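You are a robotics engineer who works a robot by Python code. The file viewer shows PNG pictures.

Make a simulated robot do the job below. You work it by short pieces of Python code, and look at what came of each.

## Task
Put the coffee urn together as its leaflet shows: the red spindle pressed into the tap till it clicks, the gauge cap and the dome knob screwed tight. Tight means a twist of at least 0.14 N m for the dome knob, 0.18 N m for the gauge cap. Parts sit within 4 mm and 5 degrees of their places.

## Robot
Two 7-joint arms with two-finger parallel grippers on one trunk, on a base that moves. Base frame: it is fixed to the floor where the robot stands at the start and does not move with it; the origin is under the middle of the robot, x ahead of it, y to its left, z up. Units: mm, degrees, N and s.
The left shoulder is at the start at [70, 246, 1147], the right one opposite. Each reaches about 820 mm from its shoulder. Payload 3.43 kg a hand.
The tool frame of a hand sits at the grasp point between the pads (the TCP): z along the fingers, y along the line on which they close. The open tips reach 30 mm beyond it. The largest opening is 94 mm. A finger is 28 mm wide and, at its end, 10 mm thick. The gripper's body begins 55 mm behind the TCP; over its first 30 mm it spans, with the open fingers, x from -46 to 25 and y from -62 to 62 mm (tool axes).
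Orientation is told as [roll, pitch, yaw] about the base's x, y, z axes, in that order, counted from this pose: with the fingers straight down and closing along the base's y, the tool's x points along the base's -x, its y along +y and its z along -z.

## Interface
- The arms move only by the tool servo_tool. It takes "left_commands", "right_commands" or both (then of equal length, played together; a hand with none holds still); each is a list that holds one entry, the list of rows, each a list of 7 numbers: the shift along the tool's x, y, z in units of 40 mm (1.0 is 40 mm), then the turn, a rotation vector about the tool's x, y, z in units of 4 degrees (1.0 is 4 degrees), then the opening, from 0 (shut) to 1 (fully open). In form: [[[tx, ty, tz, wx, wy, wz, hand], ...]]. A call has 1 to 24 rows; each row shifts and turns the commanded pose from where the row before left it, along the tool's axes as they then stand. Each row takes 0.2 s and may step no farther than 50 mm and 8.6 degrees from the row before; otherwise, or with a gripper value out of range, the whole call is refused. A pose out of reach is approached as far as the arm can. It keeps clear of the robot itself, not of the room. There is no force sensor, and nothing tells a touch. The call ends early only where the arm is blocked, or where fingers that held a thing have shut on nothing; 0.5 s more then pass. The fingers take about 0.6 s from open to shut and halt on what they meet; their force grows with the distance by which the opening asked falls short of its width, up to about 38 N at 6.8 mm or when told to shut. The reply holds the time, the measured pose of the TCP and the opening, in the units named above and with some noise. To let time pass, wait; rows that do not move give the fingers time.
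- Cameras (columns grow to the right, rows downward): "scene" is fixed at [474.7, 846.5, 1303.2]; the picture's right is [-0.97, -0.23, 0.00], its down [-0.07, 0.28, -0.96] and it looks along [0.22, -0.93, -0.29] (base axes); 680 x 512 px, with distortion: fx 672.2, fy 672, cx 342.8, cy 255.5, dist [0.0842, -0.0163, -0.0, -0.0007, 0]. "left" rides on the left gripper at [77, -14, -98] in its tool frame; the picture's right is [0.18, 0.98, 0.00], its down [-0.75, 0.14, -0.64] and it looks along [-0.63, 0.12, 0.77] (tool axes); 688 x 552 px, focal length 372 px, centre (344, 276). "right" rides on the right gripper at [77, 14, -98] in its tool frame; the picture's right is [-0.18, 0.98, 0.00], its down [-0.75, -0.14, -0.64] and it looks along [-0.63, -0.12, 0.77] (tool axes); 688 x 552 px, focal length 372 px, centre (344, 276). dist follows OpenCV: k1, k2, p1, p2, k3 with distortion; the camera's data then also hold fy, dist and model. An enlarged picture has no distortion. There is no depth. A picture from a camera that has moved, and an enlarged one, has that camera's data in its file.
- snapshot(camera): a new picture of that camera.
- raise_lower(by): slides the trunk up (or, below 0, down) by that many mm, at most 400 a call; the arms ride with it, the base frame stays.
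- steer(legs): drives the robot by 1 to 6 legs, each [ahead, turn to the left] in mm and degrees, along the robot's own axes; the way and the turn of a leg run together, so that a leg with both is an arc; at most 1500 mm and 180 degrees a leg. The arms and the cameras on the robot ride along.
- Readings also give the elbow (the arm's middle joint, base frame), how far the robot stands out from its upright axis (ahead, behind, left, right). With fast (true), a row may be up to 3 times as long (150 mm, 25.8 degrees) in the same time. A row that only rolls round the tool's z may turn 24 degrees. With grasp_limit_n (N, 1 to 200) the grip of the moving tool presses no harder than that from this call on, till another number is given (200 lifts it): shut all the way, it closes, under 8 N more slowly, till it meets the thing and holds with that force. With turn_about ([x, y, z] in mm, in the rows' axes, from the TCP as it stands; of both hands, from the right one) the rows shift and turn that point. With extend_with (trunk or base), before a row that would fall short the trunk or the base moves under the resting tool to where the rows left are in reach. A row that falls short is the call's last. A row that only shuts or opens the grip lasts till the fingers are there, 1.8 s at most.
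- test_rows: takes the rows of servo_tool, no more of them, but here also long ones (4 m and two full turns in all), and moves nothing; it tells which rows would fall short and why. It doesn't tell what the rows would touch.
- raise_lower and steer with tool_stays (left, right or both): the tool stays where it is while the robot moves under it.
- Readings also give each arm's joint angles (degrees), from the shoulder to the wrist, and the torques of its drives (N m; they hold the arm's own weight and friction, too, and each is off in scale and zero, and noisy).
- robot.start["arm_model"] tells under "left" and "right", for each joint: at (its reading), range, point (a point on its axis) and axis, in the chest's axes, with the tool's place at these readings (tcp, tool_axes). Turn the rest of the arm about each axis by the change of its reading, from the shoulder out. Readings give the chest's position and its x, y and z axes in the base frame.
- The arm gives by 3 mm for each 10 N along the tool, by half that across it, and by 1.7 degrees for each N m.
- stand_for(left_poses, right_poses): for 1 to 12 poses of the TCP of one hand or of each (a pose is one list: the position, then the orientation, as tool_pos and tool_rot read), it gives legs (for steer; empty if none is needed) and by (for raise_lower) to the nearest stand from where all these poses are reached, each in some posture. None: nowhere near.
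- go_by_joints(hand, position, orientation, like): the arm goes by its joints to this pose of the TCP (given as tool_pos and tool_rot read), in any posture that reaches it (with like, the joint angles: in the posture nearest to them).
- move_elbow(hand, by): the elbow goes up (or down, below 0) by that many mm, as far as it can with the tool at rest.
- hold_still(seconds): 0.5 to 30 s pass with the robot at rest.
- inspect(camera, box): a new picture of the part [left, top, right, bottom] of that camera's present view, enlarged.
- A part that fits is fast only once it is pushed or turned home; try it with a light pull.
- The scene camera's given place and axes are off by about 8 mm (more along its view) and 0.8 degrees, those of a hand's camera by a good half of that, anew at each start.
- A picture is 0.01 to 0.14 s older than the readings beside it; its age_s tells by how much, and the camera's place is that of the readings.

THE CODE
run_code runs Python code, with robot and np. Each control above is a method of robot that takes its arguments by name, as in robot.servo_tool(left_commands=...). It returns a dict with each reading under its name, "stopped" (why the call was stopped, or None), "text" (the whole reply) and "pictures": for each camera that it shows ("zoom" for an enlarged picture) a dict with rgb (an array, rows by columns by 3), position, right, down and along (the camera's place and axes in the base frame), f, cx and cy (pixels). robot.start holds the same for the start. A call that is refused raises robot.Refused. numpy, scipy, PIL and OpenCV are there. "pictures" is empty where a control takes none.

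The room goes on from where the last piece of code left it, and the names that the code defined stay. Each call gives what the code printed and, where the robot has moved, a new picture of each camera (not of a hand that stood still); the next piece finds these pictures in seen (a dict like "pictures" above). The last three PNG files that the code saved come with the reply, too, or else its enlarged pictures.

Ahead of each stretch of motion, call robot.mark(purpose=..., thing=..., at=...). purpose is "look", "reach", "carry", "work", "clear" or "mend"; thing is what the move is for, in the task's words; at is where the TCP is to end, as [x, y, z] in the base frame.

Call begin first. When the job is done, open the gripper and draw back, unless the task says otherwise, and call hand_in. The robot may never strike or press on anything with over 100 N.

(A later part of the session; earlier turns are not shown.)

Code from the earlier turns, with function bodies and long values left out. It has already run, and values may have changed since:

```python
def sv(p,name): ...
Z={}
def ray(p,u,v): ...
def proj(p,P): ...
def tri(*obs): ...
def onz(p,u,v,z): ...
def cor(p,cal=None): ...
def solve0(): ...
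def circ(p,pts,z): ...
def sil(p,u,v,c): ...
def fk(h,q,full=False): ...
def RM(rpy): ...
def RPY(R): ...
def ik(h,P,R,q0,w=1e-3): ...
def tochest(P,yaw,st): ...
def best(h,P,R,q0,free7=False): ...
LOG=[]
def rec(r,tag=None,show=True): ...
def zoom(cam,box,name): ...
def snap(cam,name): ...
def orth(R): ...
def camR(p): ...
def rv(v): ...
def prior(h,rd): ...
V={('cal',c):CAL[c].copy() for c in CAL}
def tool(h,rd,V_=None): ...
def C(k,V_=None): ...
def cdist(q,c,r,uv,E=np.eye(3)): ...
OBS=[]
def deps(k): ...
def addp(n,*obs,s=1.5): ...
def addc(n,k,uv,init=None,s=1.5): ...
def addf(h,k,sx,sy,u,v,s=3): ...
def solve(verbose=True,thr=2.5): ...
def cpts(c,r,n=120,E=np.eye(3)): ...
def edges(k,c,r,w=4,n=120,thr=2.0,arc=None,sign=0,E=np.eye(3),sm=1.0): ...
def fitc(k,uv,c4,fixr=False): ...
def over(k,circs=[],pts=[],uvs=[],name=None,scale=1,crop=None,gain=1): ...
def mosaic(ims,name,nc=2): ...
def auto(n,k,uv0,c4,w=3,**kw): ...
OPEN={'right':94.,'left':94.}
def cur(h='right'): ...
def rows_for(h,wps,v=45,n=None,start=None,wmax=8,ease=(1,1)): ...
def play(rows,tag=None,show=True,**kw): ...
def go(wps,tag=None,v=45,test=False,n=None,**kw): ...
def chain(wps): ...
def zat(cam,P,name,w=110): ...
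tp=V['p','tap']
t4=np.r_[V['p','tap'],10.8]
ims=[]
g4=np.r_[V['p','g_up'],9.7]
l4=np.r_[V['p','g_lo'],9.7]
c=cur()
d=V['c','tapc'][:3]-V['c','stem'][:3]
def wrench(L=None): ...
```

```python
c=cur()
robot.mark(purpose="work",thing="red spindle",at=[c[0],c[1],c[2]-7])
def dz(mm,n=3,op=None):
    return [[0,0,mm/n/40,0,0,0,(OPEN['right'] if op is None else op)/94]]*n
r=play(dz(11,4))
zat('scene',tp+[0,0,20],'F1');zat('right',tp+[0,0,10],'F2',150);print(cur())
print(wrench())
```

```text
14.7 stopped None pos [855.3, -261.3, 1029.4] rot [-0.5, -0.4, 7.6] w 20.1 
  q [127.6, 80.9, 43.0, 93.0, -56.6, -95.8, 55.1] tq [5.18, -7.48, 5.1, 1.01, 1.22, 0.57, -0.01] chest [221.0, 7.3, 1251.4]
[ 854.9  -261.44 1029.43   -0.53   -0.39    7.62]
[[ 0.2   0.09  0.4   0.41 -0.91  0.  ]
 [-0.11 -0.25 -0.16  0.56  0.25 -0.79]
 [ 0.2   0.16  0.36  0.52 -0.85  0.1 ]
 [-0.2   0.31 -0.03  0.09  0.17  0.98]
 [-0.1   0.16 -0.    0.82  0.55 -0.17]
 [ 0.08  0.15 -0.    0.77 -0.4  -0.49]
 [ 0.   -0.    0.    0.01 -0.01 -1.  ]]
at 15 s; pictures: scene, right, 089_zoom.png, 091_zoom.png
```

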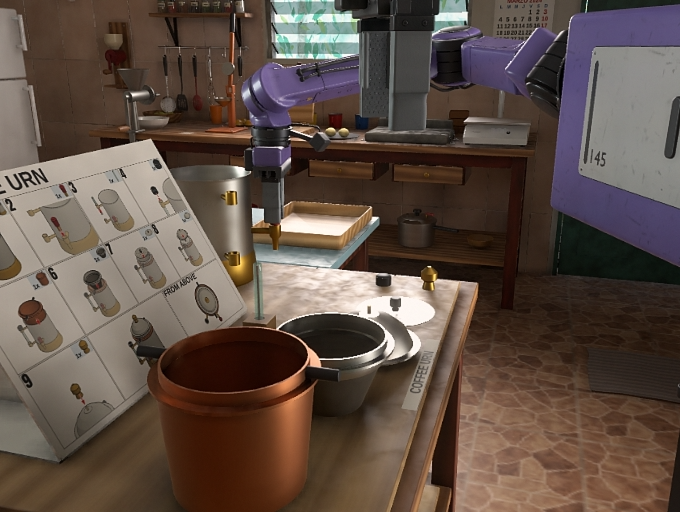

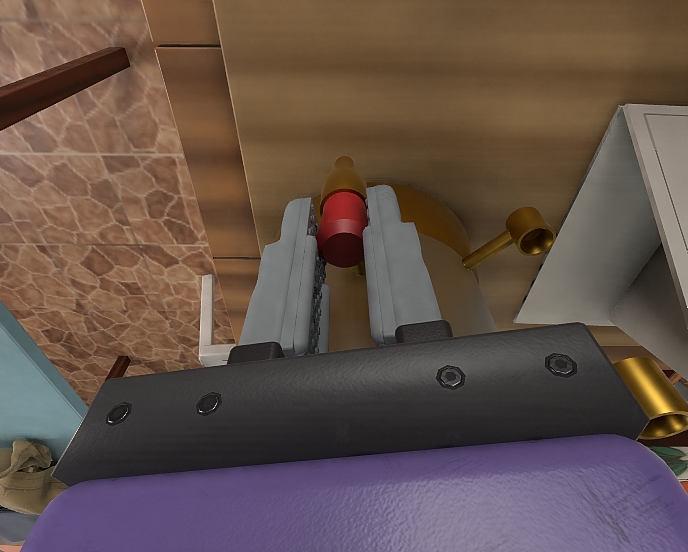

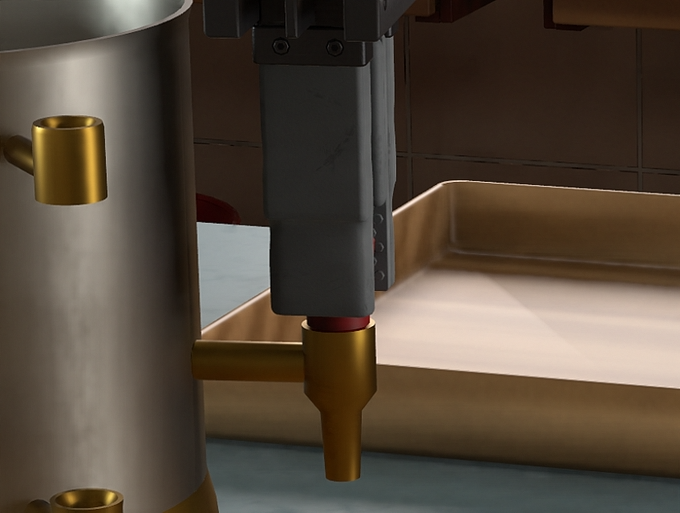

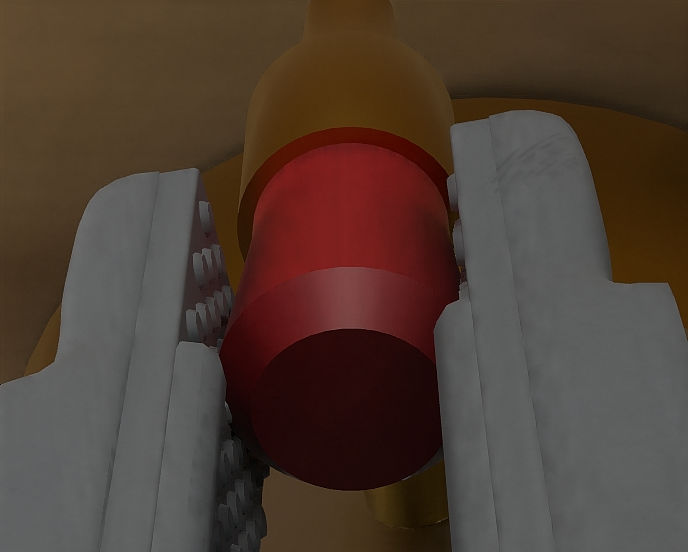

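```python
robot.mark(purpose="work",thing="red spindle",at=[854.5,-261.7,1030])
r=play(dz(-4.5,2))
z1=r['right_tool_pos'][2];t1=r['right_joint torques'][0]
if t1<10.5: r=play(dz(-3,2))
zat('scene',tp+[0,0,20],'G1');zat('right',tp+[0,0,10],'G2',150);print(cur())
```

```text
15.4 stopped None pos [855.4, -261.4, 1029.4] rot [-0.5, -0.1, 7.6] w 20.1 
  q [127.8, 81.0, 42.9, 93.1, -56.4, -96.0, 55.2] tq [9.86, -8.02, 8.73, -0.09, 0.48, 0.44, 0.06] chest [222.2, 7.4, 1252.2]
16.3 stopped None pos [855.5, -261.4, 1029.5] rot [-0.5, 0.0, 7.6] w 20.1 
  q [128.1, 81.2, 42.8, 93.3, -56.3, -96.3, 55.4] tq [12.97, -10.06, 12.25, -2.03, 0.06, 0.17, 0.04] chest [223.8, 6.8, 1250.4]
[ 854.79 -261.69 1029.58   -0.41   -0.04    7.61]
at 16 s; pictures: scene, 095_zoom.png, 097_zoom.png
```

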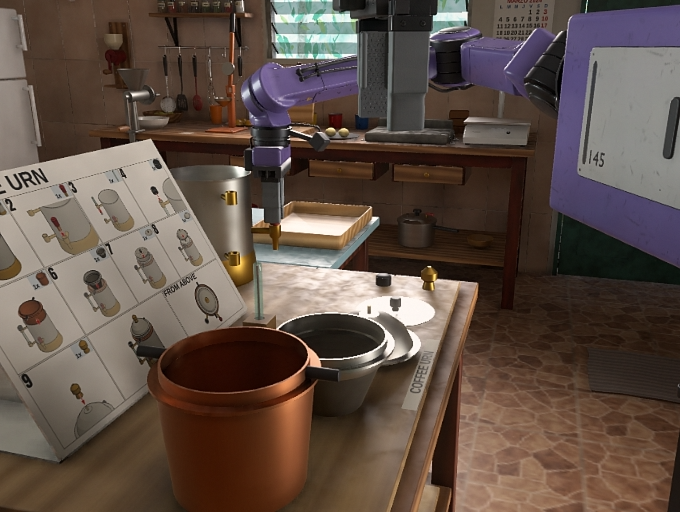

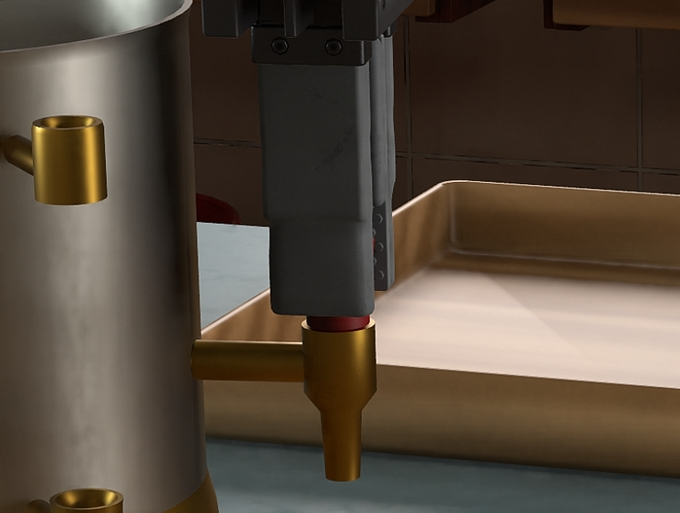

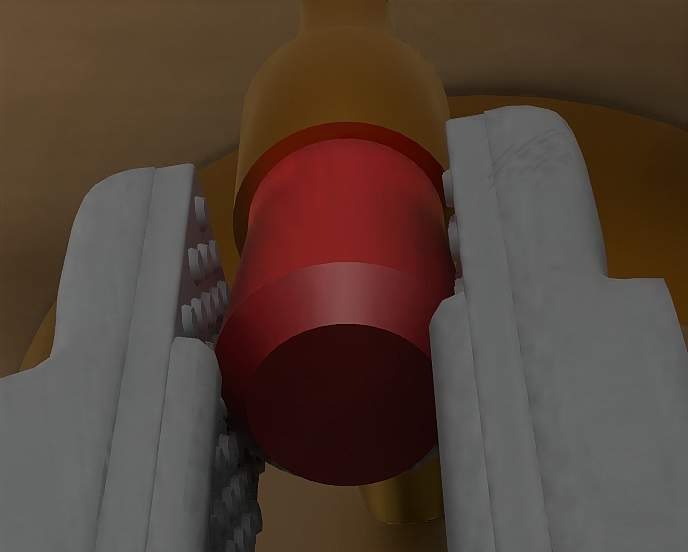

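```python
c=cur();gt=V['p','glass_top'];print(gt)
robot.mark(purpose="clear",thing="red spindle",at=[c[0],c[1],1068])
rows=[[0,0,2.8/40,0,0,0,38/94],[0,0,0,0,0,0,38/94]];OPEN['right']=38
rows+=rows_for('right',[[c[0]-2,c[1]+2,1066,0,0,8]],v=30,ease=(1,0))
r=play(rows)
robot.mark(purpose="reach",thing="gauge glass",at=[gt[0],gt[1],1029])
r=go([[815,-120,1085,0,0,6],[gt[0]+1,gt[1]-4,1060,0,0,5,36],[gt[0],gt[1],1042,0,0,5,34]],v=42)
zat('scene',[780,0,990],'H1');zat('right',gt,'H2',170);print(cur())
for k in ['H1','H2']: print(k,proj(C(k),gt))
```

```text
[ 788.97    2.21 1008.14]
17.8 stopped None pos [852.6, -260.5, 1065.2] rot [0.1, 0.0, 8.0] w 37.9 
  q [132.5, 82.0, 44.1, 93.8, -52.3, -103.7, 58.2] tq [10.16, -9.71, 9.09, -1.34, 0.07, -0.02, 0.07] chest [222.4, 7.0, 1251.7]
20.2 stopped None pos [787.5, 2.1, 1041.8] rot [0.2, 0.1, 5.3] w 35.0 
  q [118.8, 46.8, 50.8, 101.2, -49.5, -82.8, 87.5] tq [13.98, -1.95, 8.37, -2.94, -0.08, 0.14, -0.01] chest [222.4, 6.8, 1251.6]
[ 787.26    2.5  1041.52    0.21    0.08    5.36]
H1 [[297.52 180.93]]
H2 [[343.88 275.74]]
at 20 s; pictures: scene, right, 101_zoom.png, 103_zoom.png
```

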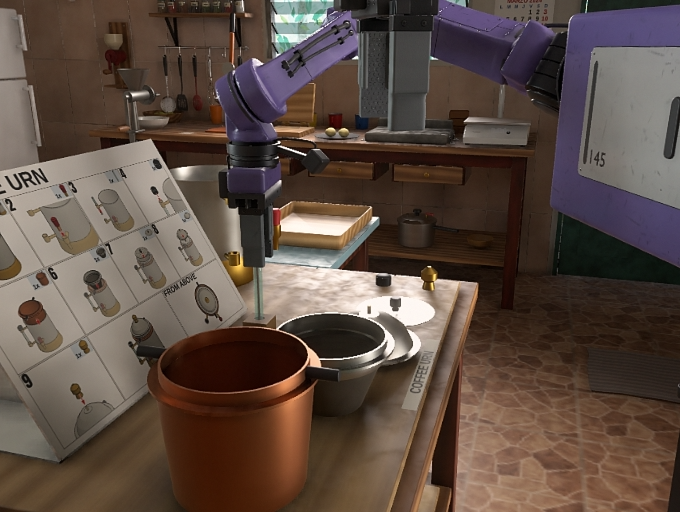

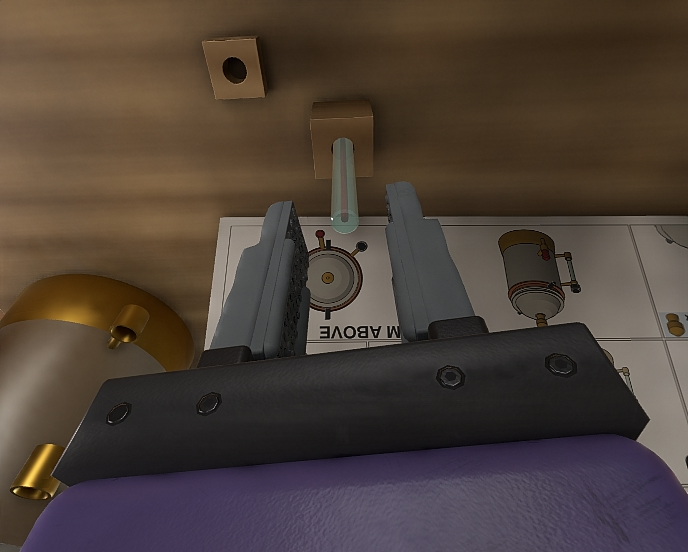

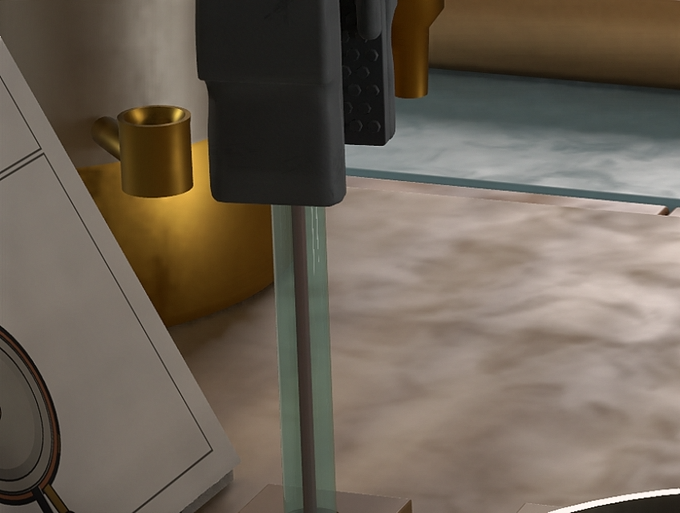

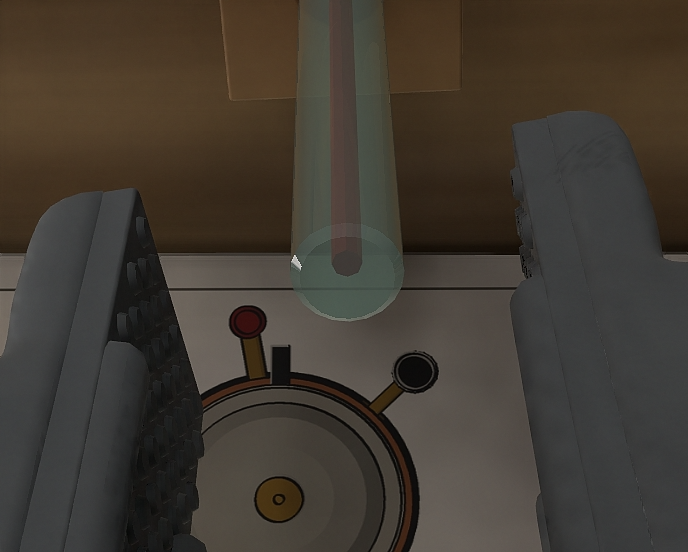

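```python
zoom('right',[275,222,395,322],'H3')
addp('glass_top',('H2',347.5,271.5),s=2);addp('gb4',('H2',230,100),s=3);addp('gb3',('H2',461,90),s=3);addf('right','H1',1,-1,386,145,s=3)
solve(['glass_top',len(LOG)-1]);gt=V['p','glass_top'];print(cur())
rows=rows_for('right',[[gt[0],gt[1],1028.3,0,0,5,24]],v=8)+[[0,0,0,0,0,0,0]]
r=play(rows,grasp_limit_n=18)
zat('scene',[780,0,965],'I1');zat('right',gt-[0,0,30],'I2',190);print(cur())
```

```text
cost 80.2 big: [('pot@pot', np.float64(2.6)), ('pot@A6', np.float64(3.0))]
('p', 'glass_top') [ 788.85    2.39 1008.  ] +- [0.4 0.4 0.8]
('st', 'right', 11) [-0.06 -0.2   0.19  0.    0.03 -0.  ] +- [0.4 0.4 0.5 0.1 0.1 0.1]
[ 787.2     2.3  1041.71    0.21    0.11    5.36]
22.4 stopped None pos [790.6, 2.7, 1028.3] rot [0.0, -0.2, 4.9] w 10.8 
  q [117.5, 46.0, 50.0, 100.4, -51.0, -80.8, 87.3] tq [14.69, -2.34, 8.16, -2.52, -0.12, 0.18, 0.08] chest [222.3, 7.0, 1251.6]
[ 790.43    2.89 1028.88   -0.03   -0.18    4.95]
at 22 s; pictures: scene, right, 105_zoom.png, 107_zoom.png, 109_zoom.png
```

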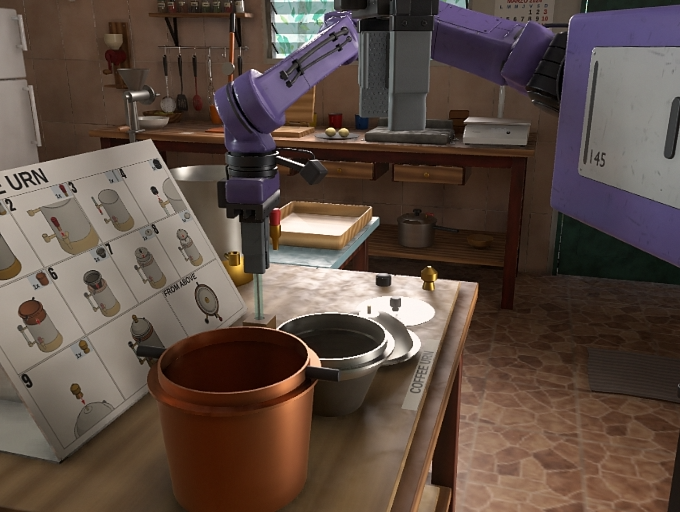

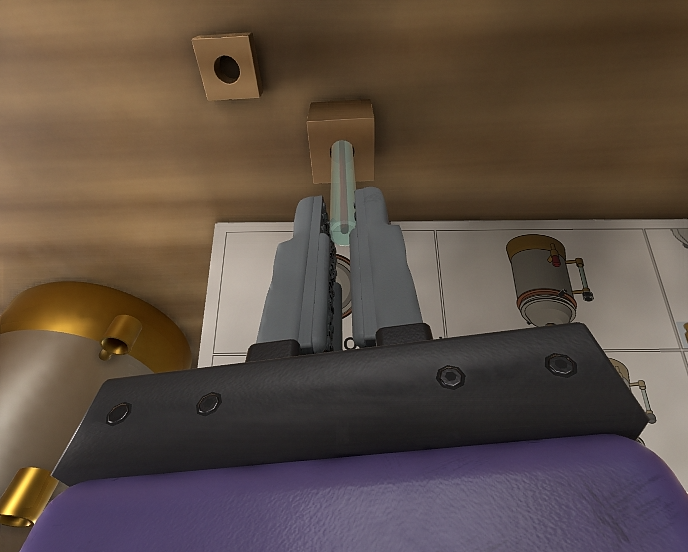

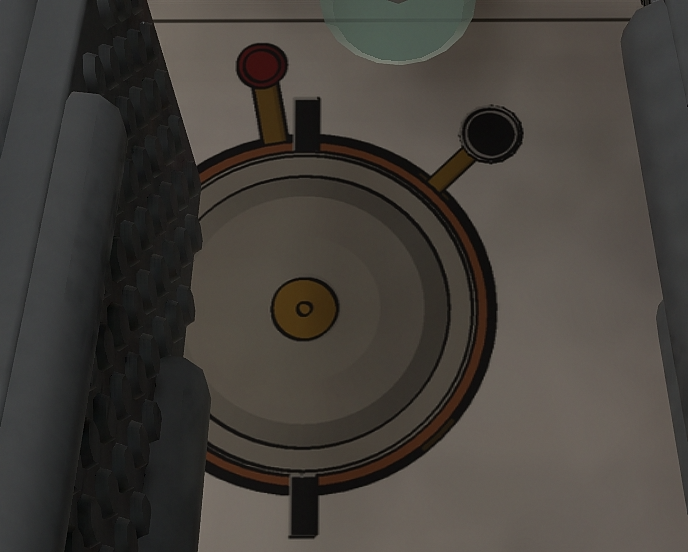

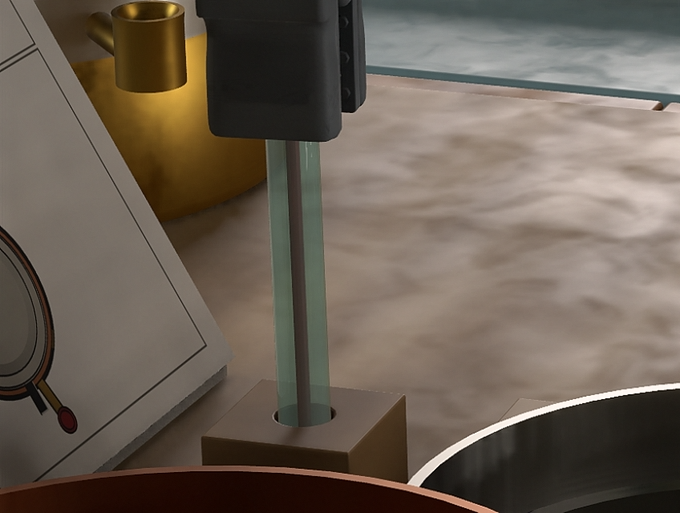

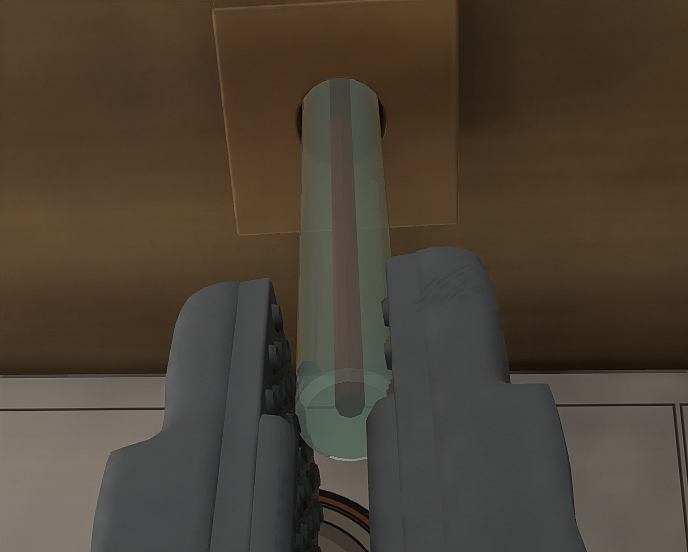

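```python
c=cur();gu=V['c','gupc']
robot.mark(purpose="carry",thing="gauge glass",at=[gu[0],gu[1],1101])
r=go([[c[0],c[1],1075,0,0,5],[820,-48,1185,0,0,5],[gu[0]+1,gu[1],1215,0,0,5]],v=36)
zat('scene',gu[:3]+[0,0,60],'J1',135);zat('right',gu[:3]+[0,0,50],'J2',190);zat('right',gu[:3]+[0,0,5],'J3',115);print(cur())
for k in ['J1','J2','J3']: print(k,proj(C(k),gu[:3]))
```

```text
25.2 stopped None pos [891.0, -162.1, 1216.4] rot [0.0, -0.1, 5.0] w 10.8 
  q [134.5, 57.0, 51.1, 76.7, -28.9, -117.3, 71.6] tq [14.11, -7.8, 7.94, -3.51, -0.11, 0.02, -0.01] chest [221.8, 8.3, 1252.5]
[ 890.08 -161.77 1216.58    0.01   -0.12    4.97]
J1 [[349.59 443.75]]
J2 [[340.22 163.64]]
J3 [[340.81 261.09]]
at 25 s; pictures: scene, right, 112_zoom.png, 114_zoom.png, 115_zoom.png
```

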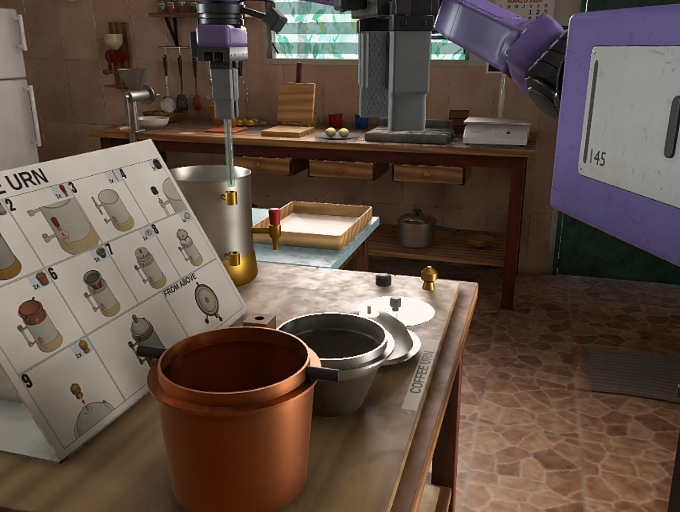

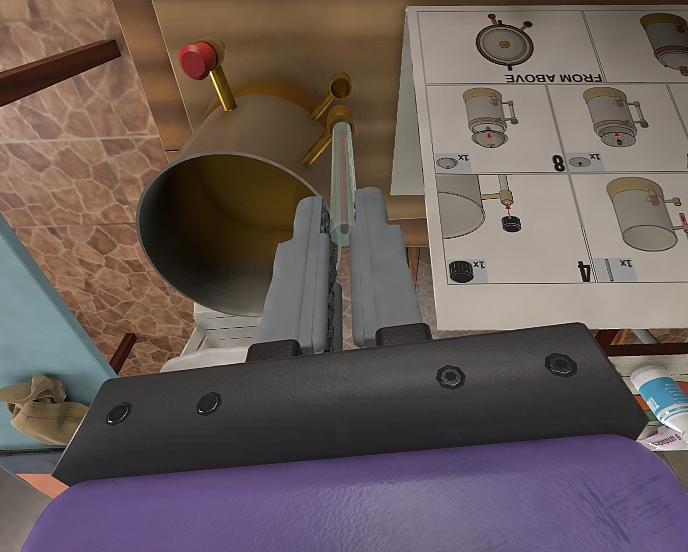

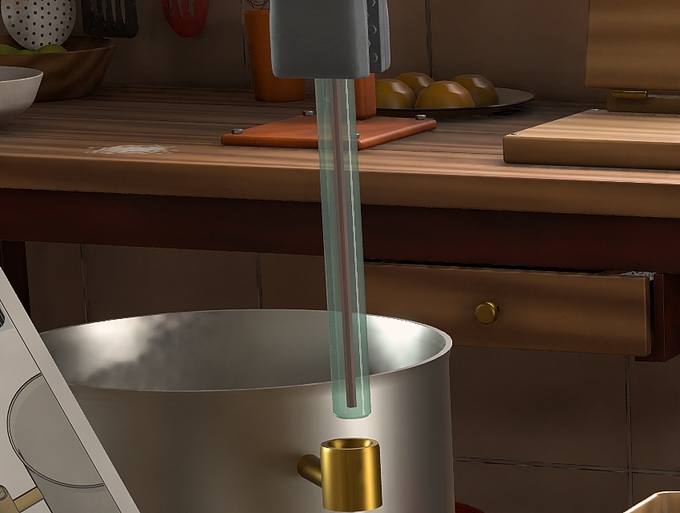

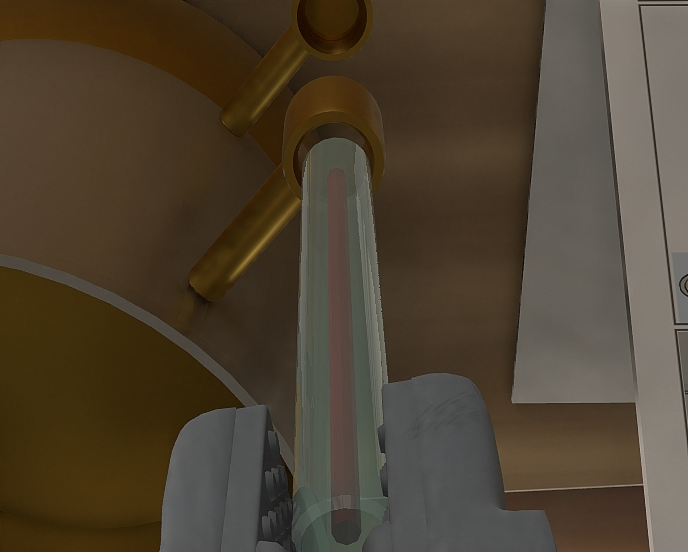

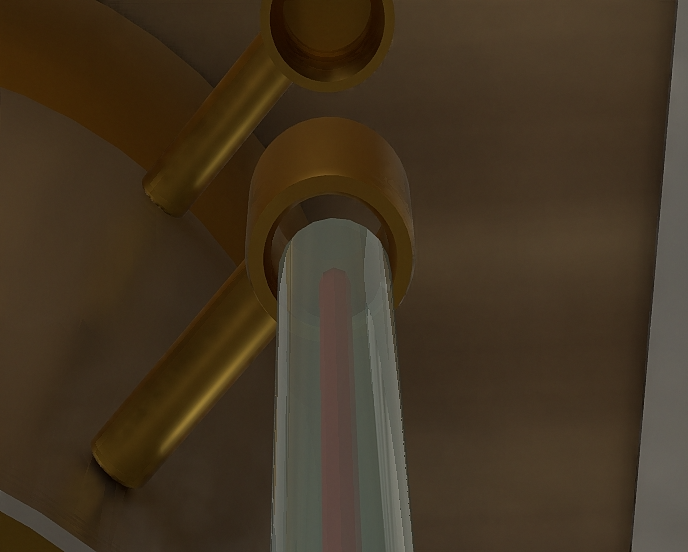

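```python
zoom('right',[125,140,345,325],'J4');zoom('right',[285,170,400,262],'J5')
addc('gupc','J3',[(330,175),(245,260),(414,258),(270,199),(390,200),(268,313),(399,305)],s=1.5)
addc('gloc','J3',[(328,92),(260,15),(395,15),(280,70),(376,68)],s=1.5)
u4=V['c','urn']
ims=[auto('urn','J4',None,u4,w=5,arc=[(225,380)]),auto('urn_in','J4',None,u4-[0,0,0,2],w=4,arc=[(130,270)],sign=1)]
ims.append(auto('urn_in','A3',[(81,360),(105,297),(200,272),(300,290),(400,347),(112,431),(200,496),(300,529)],V['c','urn'],arc=[(130,260)],sign=1))
addp('gl_bot',('J1',352.3,413),('J3',333.5,272),s=1.5)
solve(['gl_bot','gupc','gloc','urn','urn_in',len(LOG)-1,'right']);print(cur())
o,d=ray(C('J1'),335,82);print('glass under tips',o+d*(V['p','gl_bot'][1]-o[1])/d[1])
mosaic([ims[0],over('J5',[np.r_[V['p','gl_bot']+[0,0,116],6]])],'m1.png')
```

```text
urn J4 [ 971.38 -246.94 1081.35   76.89] 27 0.56
urn_in J4 [ 969.39 -248.31 1081.35   74.13] 34 0.42
urn_in A3 [ 970.13 -246.85 1081.35   74.69] 41 0.26
cost 150.9 big: [('pot@pot', np.float64(2.6)), ('pot@A6', np.float64(3.0)), ("('st', 'right', 13)", np.float64(3.6))]
('cal', 'right') [-1.43 -0.33 -4.23  0.06  0.45  0.1 ] +- [0.3 0.5 0.7 0.1 0.1 0.1]
('c', 'urn') [ 970.64 -246.89 1081.42   76.93] +- [0.7 0.6 0.8 0.2]
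('c', 'gupc') [ 891.26 -162.26 1069.34    9.17] +- [0.5 0.4 0.8 0.1]
('c', 'gloc') [ 891.21 -162.27  966.27    9.73] +- [0.5 0.5 0.8 0.1]
('st', 'right', 13) [-0.08  0.75  0.23  0.03  0.   -0.29] +- [0.4 0.4 0.5 0.1 0.1 0.1]
('c', 'urn_in') [ 967.49 -247.36 1082.84   73.4 ] +- [0.8 0.6 0.9 0.4]
('p', 'gl_bot') [ 889.17 -161.65 1079.3 ] +- [0.5 0.5 0.9]
[ 890.   -161.02 1216.81    0.04   -0.12    4.68]
glass under tips [ 890.08 -161.65 1183.04]
at 25 s; pictures: m1.png
```

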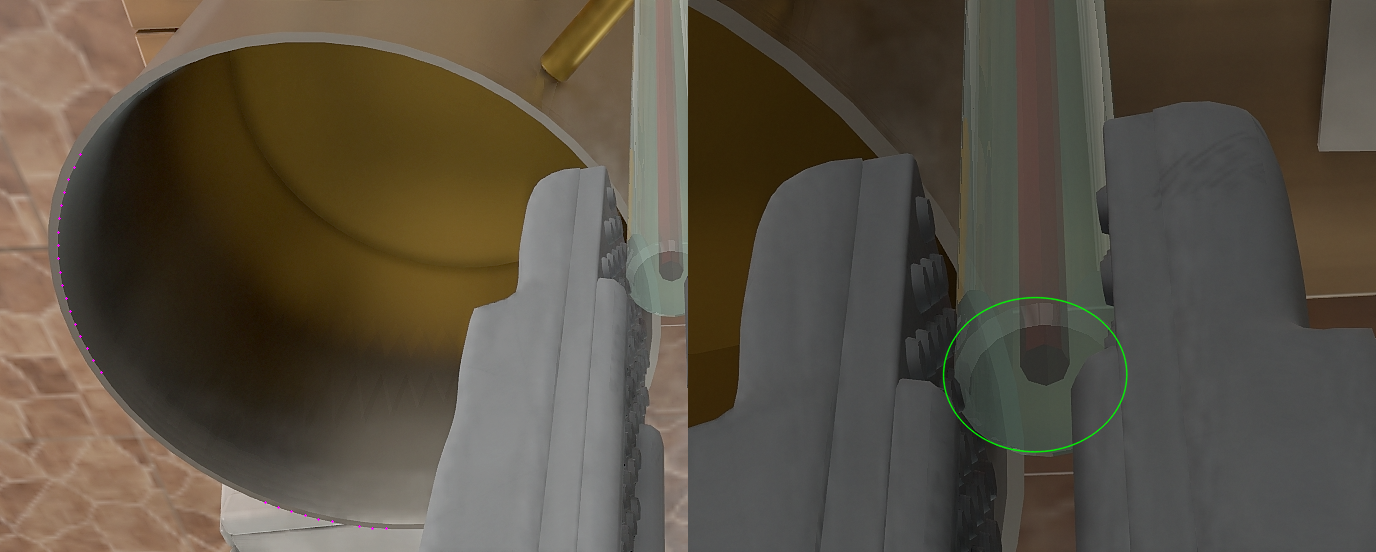

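```python
ims=[auto('urn','J4',[(49,235),(90,115),(300,33),(450,62),(560,125),(100,385),(220,484),(400,529)],u4,w=3,arc=[(135,350)]),
auto('urn_in','J4',[(58,235),(98,118),(300,41),(450,71),(560,136),(108,382),(224,480),(400,524)],u4,w=3,arc=[(135,380)],sign=1)]
OBS[:]=[o for o in OBS if not o[0].startswith('pot@')];V.pop(('c','pot'))
solve(['gl_bot','gupc','gloc','urn','urn_in',len(LOG)-1,'right','scene']);print(cur())
o,d=ray(C('J1'),335,82);print('glass under tips',o+d*(V['p','gl_bot'][1]-o[1])/d[1], onz(C('J5'),358,380,1195.3))
```

```text
urn J4 [ 969.87 -248.39 1081.35   77.41] 72 0.23
urn_in J4 [ 969.94 -248.35 1081.35   75.19] 64 0.23
cost 79.8 big: []
('cal', 'scene') [ 3.62  1.08  9.91 -0.72  0.43  0.11] +- [1.2 1.1 1.5 0.  0.1 0.1]
('cal', 'right') [-1.6  -0.29 -4.11  0.08  0.51  0.09] +- [0.3 0.5 0.7 0.1 0.1 0.1]
('c', 'urn') [ 969.79 -247.27 1081.7    76.83] +- [0.6 0.5 0.8 0.2]
('c', 'gupc') [ 891.24 -162.09 1069.51    9.14] +- [0.5 0.4 0.8 0.1]
('c', 'gloc') [ 891.12 -162.04  966.44    9.75] +- [0.5 0.5 0.8 0.1]
('st', 'right', 13) [ 0.33  0.72 -0.56  0.05  0.02  0.03] +- [0.4 0.4 0.5 0.1 0.1 0.1]
('c', 'urn_in') [ 970.   -247.3  1081.49   74.71] +- [0.7 0.6 1.  0.3]
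('p', 'gl_bot') [ 889.14 -161.52 1079.62] +- [0.5 0.4 0.9]
[ 890.41 -161.05 1216.02    0.07   -0.1     5.  ]
glass under tips [ 889.68 -161.52 1183.26] [ 889.42 -160.94 1195.3 ]
at 25 s; pictures: none, as the robot has not moved
```

```python
c=cur()
rows=rows_for('right',[[c[0]+2.1,c[1]-.6,c[2]-5,*c[3:]],[c[0]+2.1,c[1]-.6,c[2]-16,*c[3:]]],v=5,ease=(1,0))
rows+=rows_for('right',[[c[0]+1.8,c[1]-.9,c[2]-105,*c[3:]]],v=13,start=np.r_[c[0]+2.1,c[1]-.6,c[2]-16,c[3:]])
r=play(rows)
zat('scene',[891,-162,1025],'K1',135);zat('right',[891,-162,1035],'K2',170);zat('right',[891,-162,975],'K3',115);print(cur())
for k in ['K1','K2','K3']: print(k,proj(C(k),V['c','gloc'][:3]),proj(C(k),V['c','gupc'][:3]))
```

```text
28.3 stopped None pos [892.8, -161.8, 1111.5] rot [0.3, -0.3, 4.9] w 11.1 
  q [125.3, 61.7, 49.9, 82.9, -41.8, -100.9, 65.3] tq [12.22, -4.62, 7.13, -3.18, -0.59, -0.54, -0.03] chest [222.3, 8.3, 1251.6]
[ 892.34 -162.41 1111.95    0.27   -0.34    4.93]
K1 [[345.82 429.99]] [[329.9  121.13]]
K2 [[340.    93.48]] [[349.18 415.3 ]]
K3 [[341.11 250.38]] [[354.64 724.47]]
at 28 s; pictures: scene, right, 120_zoom.png, 122_zoom.png, 123_zoom.png
```

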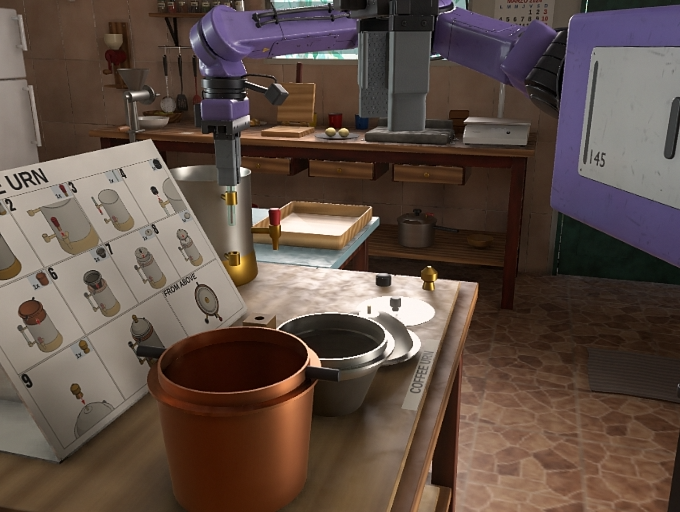

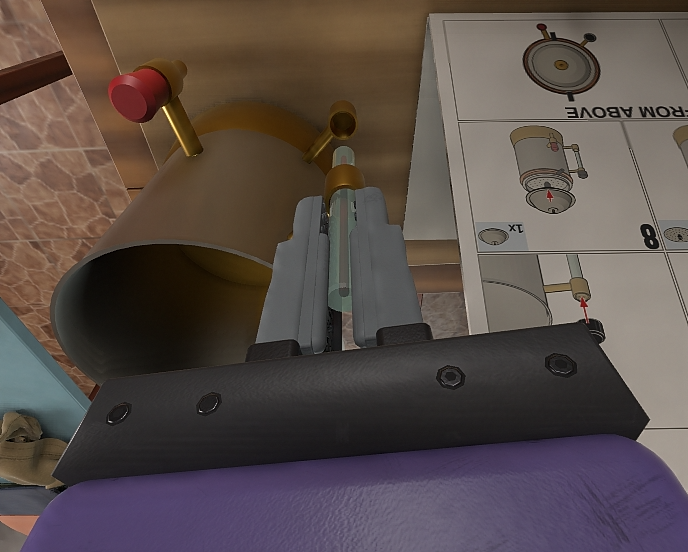

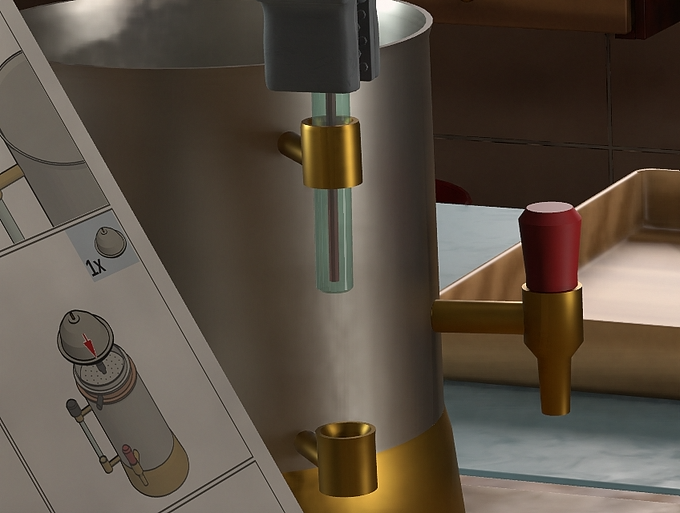

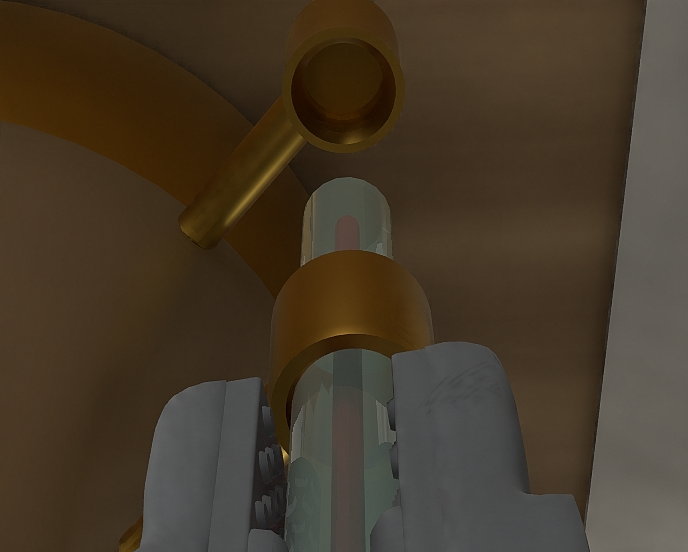

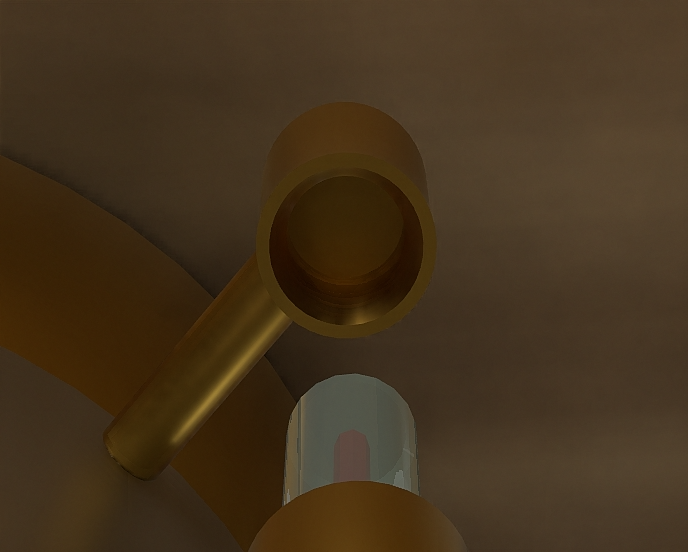

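```python
def greg(L):
    P,T,ps,ax=fk('right',L['right_joint angles'],True);cols=[]
    for j,p in [(1,ps[2]),(2,ps[3]),(3,ps[4]),(3,ps[5]),(6,P),(6,P+77*T[:,0])]:
        t=np.cross(ax,(p-ps)/1000)[:,2];t[j+1:]=0;cols.append(t)
    return np.c_[np.array(cols).T,np.eye(7)]
FREE=[0,1,2,3,5,10,11,13]
SG=np.array([.3,.35,.2,.2,.07,.07,.03])
def gfit():
    A_=np.vstack([greg(LOG[i])/SG[:,None] for i in FREE]+[np.diag([.01]*6+list(1/SG/1.5))]);b=np.r_[np.concatenate([np.array(LOG[i]['right_joint torques'])/SG for i in FREE]),np.zeros(13)]
    return np.linalg.lstsq(A_,b,rcond=None)[0]
def force(i=-1,at=30):
    L=LOG[i];e=np.array(L['right_joint torques'])-greg(L)@gfit();J=wrench(L);Jf=J[:,:3]+np.cross(J[:,3:],[0,0,-at/1000])
    F=np.linalg.lstsq(Jf/SG[:,None],e/SG,rcond=None)[0];return F,e
print(gfit())
for i in range(len(LOG)): print(i,*force(i))
zoom('right',[285,180,400,330],'K4');sv(Z['K4'],'k4.png')
addc('gloc','K3',[(345,338),(256,245),(436,245),(345,154),(283,311),(410,311)],s=1.5)
addc('gupc','K2',[(352,334),(272,400),(300,354)],s=1.5)
addp('gl_bot2',('K1',335,287),('K3',350.5,437),s=1.5)
solve(['gl_bot2','gupc','gloc',len(LOG)-1]);print(cur())
o,d=ray(C('K1'),330.5,97);print('glass under tips',o+d*(V['p','gl_bot2'][1]-o[1])/d[1])
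```

```text
[36.13 16.41 -3.51  7.98 16.61 -0.13 -0.5  -0.42  0.18 -0.46 -0.03  0.06  0.01]
0 [-0.4  -0.02 -0.19] [-0.08 -0.12  0.15  0.22  0.03 -0.02  0.01]
1 [-0.9  -0.24  0.65] [ 0.09 -0.27  0.14 -0.12  0.12 -0.09  0.04]
2 [ 0.26  0.3  -0.35] [ 0.26  0.51 -0.15  0.2  -0.06  0.08 -0.01]
3 [ 0.33  0.51 -1.31] [-0.5   0.06 -0.13  0.07 -0.05  0.09 -0.  ]
4 [-0.26  0.09  0.65] [-0.08  0.69  0.34  0.1   0.06  0.03 -0.04]
5 [ 0.44  0.15 -0.37] [-0.34 -0.35  0.06 -0.04 -0.03  0.05 -0.02]
6 [-1.86  1.25 -1.54] [-0.87  0.65 -0.67  1.09  0.4   0.06  0.04]
7 [ -3.19   4.65 -11.2 ] [-4.87  0.91 -3.86  2.27  1.28  0.51 -0.02]
8 [-0.8   2.55 -1.33] [-0.16  0.4  -0.23  1.16  0.54  0.38  0.05]
9 [0.5  0.41 8.25] [ 2.99 -1.58  3.28 -0.8   0.11  0.11  0.03]
10 [-0.79 -0.19  0.93] [ 0.33 -0.47  0.01 -0.14  0.1  -0.1   0.06]
11 [ 0.47  0.34 -0.51] [-0.47  0.78  0.16 -0.17 -0.05  0.06 -0.02]
12 [ 0.35  0.5  -0.46] [ 0.07  0.27  0.02  0.19 -0.08  0.11  0.07]
13 [ 0.19 -0.36  0.47] [ 0.49 -0.31 -0.17 -0.23 -0.08 -0.05 -0.02]
14 [-0.28 -3.42 -2.06] [-1.41  1.86 -1.44 -0.4  -0.57 -0.63 -0.04]
cost 81.4 big: []
('c', 'gupc') [ 891.21 -161.9  1069.47    9.13] +- [0.4 0.4 0.8 0.1]
('c', 'gloc') [ 891.1  -161.9   966.42    9.76] +- [0.5 0.4 0.8 0. ]
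('st', 'right', 14) [ 0.09 -0.51  0.17  0.02  0.01  0.  ] +- [0.4 0.4 0.6 0.1 0.1 0.1]
('p', 'gl_bot2') [ 892.37 -162.24 1014.66] +- [0.5 0.4 0.9]
[ 892.44 -162.92 1112.12    0.29   -0.34    4.93]
glass under tips [ 890.72 -162.24 1077.25]
at 28 s; pictures: k4.png
```

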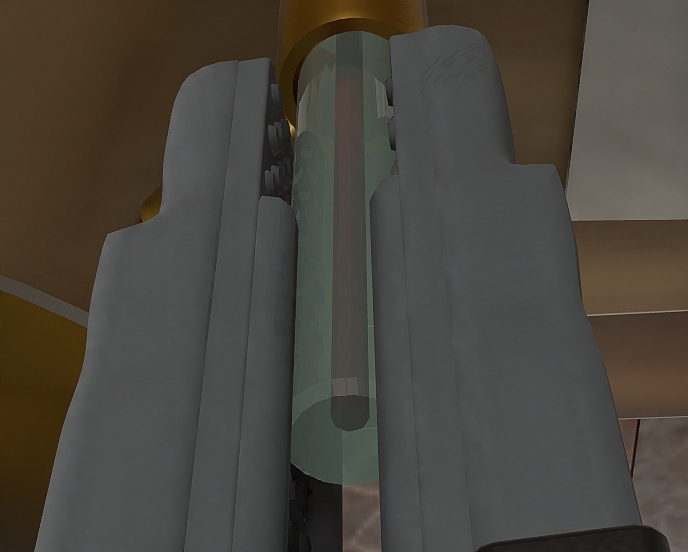

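```python
c=cur()
robot.mark(purpose="mend",thing="gauge glass",at=[c[0],c[1],c[2]+38])
rows=[[0,0,0,0,0,0,0]]+rows_for('right',[[c[0]-.3,c[1]-.9,c[2]+19,*c[3:]]],v=6)
r=play(rows,grasp_limit_n=1)
zat('scene',[891,-162,1045],'L1_',135);zoom('right',[275,150,410,330],'L2_');print(cur(),force())
```

```text
29.9 stopped None pos [892.4, -164.3, 1128.0] rot [0.4, -0.2, 5.0] w 11.1 
  q [127.4, 61.2, 49.6, 82.3, -39.6, -103.4, 66.0] tq [14.22, -5.24, 7.96, -3.63, -0.84, -0.76, 0.05] chest [222.6, 8.0, 1251.6]
[ 892.53 -163.27 1128.36    0.38   -0.16    5.01] (array([-0.37, -4.66,  1.74]), array([ 0.63,  1.53, -0.57, -0.74, -0.82, -0.85,  0.04]))
at 30 s; pictures: scene, right, 127_zoom.png, 128_zoom.png
```

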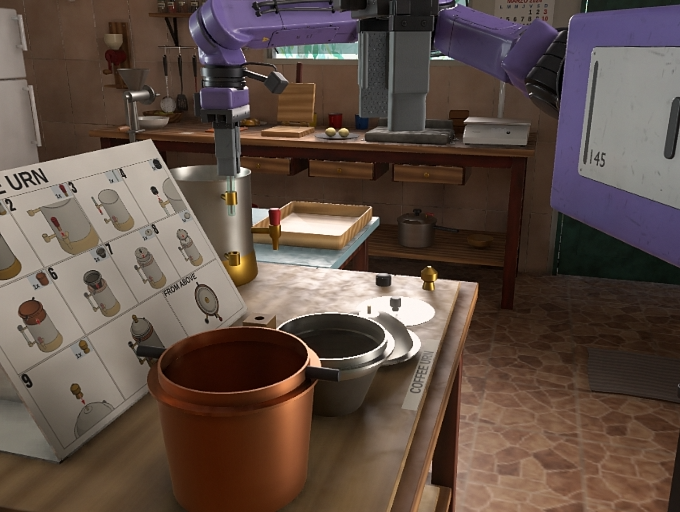

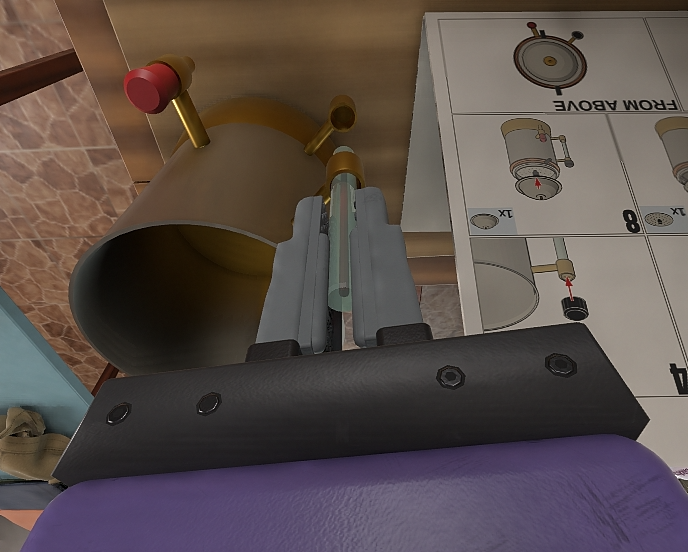

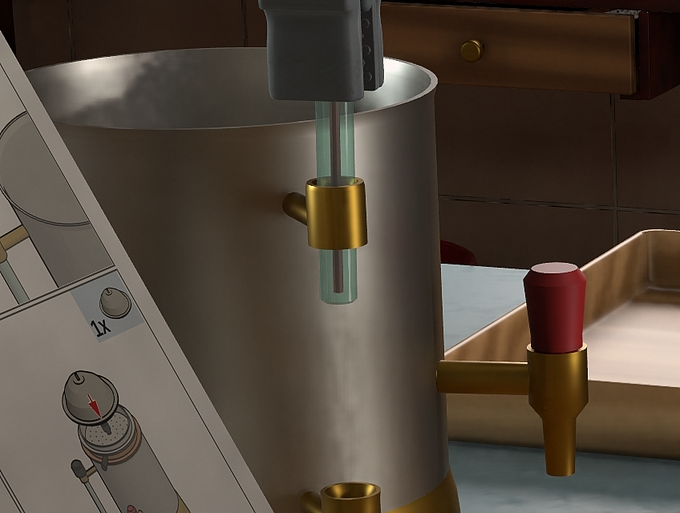

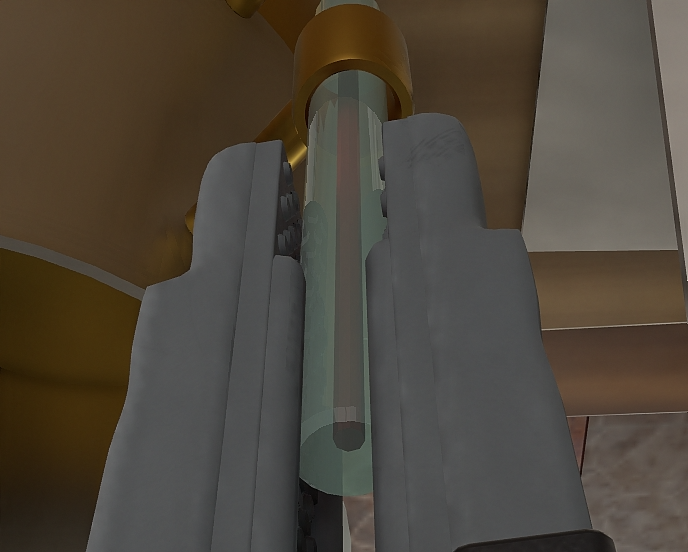

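```python
c=cur();hb=np.mean([V['p',f'gb{i}'] for i in (1,2,3,4)],0);print(hb)
P,T=tool('right',14);gb_t=T.T@(V['p','gl_bot2']-P);print(gb_t)
Rt=RM([0,1.1,5]);tgt=hb+[0,0,7]-Rt@gb_t;print(tgt)
robot.mark(purpose="mend",thing="gauge glass",at=[tgt[0],tgt[1],990])
st=np.r_[c[0],c[1]+1.7,c[2]+12,c[3:]]
rows=rows_for('right',[st],v=8,ease=(1,0))
rows+=rows_for('right',[[c[0],c[1]+1.7,1182,*c[3:]],[835,-75,1165,0.2,.5,5],[tgt[0],tgt[1],1070,0.3,1.1,5],[*(tgt+[0,.7,0]),0.3,1.1,5]],v=32,start=st)
r=play(rows,grasp_limit_n=18)
zat('scene',[780,0,965],'M1');zat('right',hb+[0,0,12],'M2',115);print(cur(),force())
for k in ['M1','M2']: print(k,proj(C(k),hb))
```

```text
[788.91   2.32 926.27]
[ 0.58  0.19 97.46]
[ 791.37    2.34 1030.69]
33.4 stopped None pos [791.3, 5.5, 1029.7] rot [-0.1, 1.1, 4.8] w 11.1 
  q [116.4, 45.5, 50.8, 98.8, -49.3, -82.1, 86.7] tq [14.27, -1.83, 8.11, -2.46, -0.07, 0.14, -0.01] chest [220.9, 7.9, 1252.8]
[ 791.66    4.39 1029.96   -0.14    1.06    4.85] (array([ 0.34,  0.39, -1.02]), array([-0.49,  0.67, -0.02,  0.22, -0.08,  0.09, -0.02]))
M1 [[304.76 415.16]]
M2 [[342.55 228.65]]
at 33 s; pictures: scene, right, 131_zoom.png, 133_zoom.png
```

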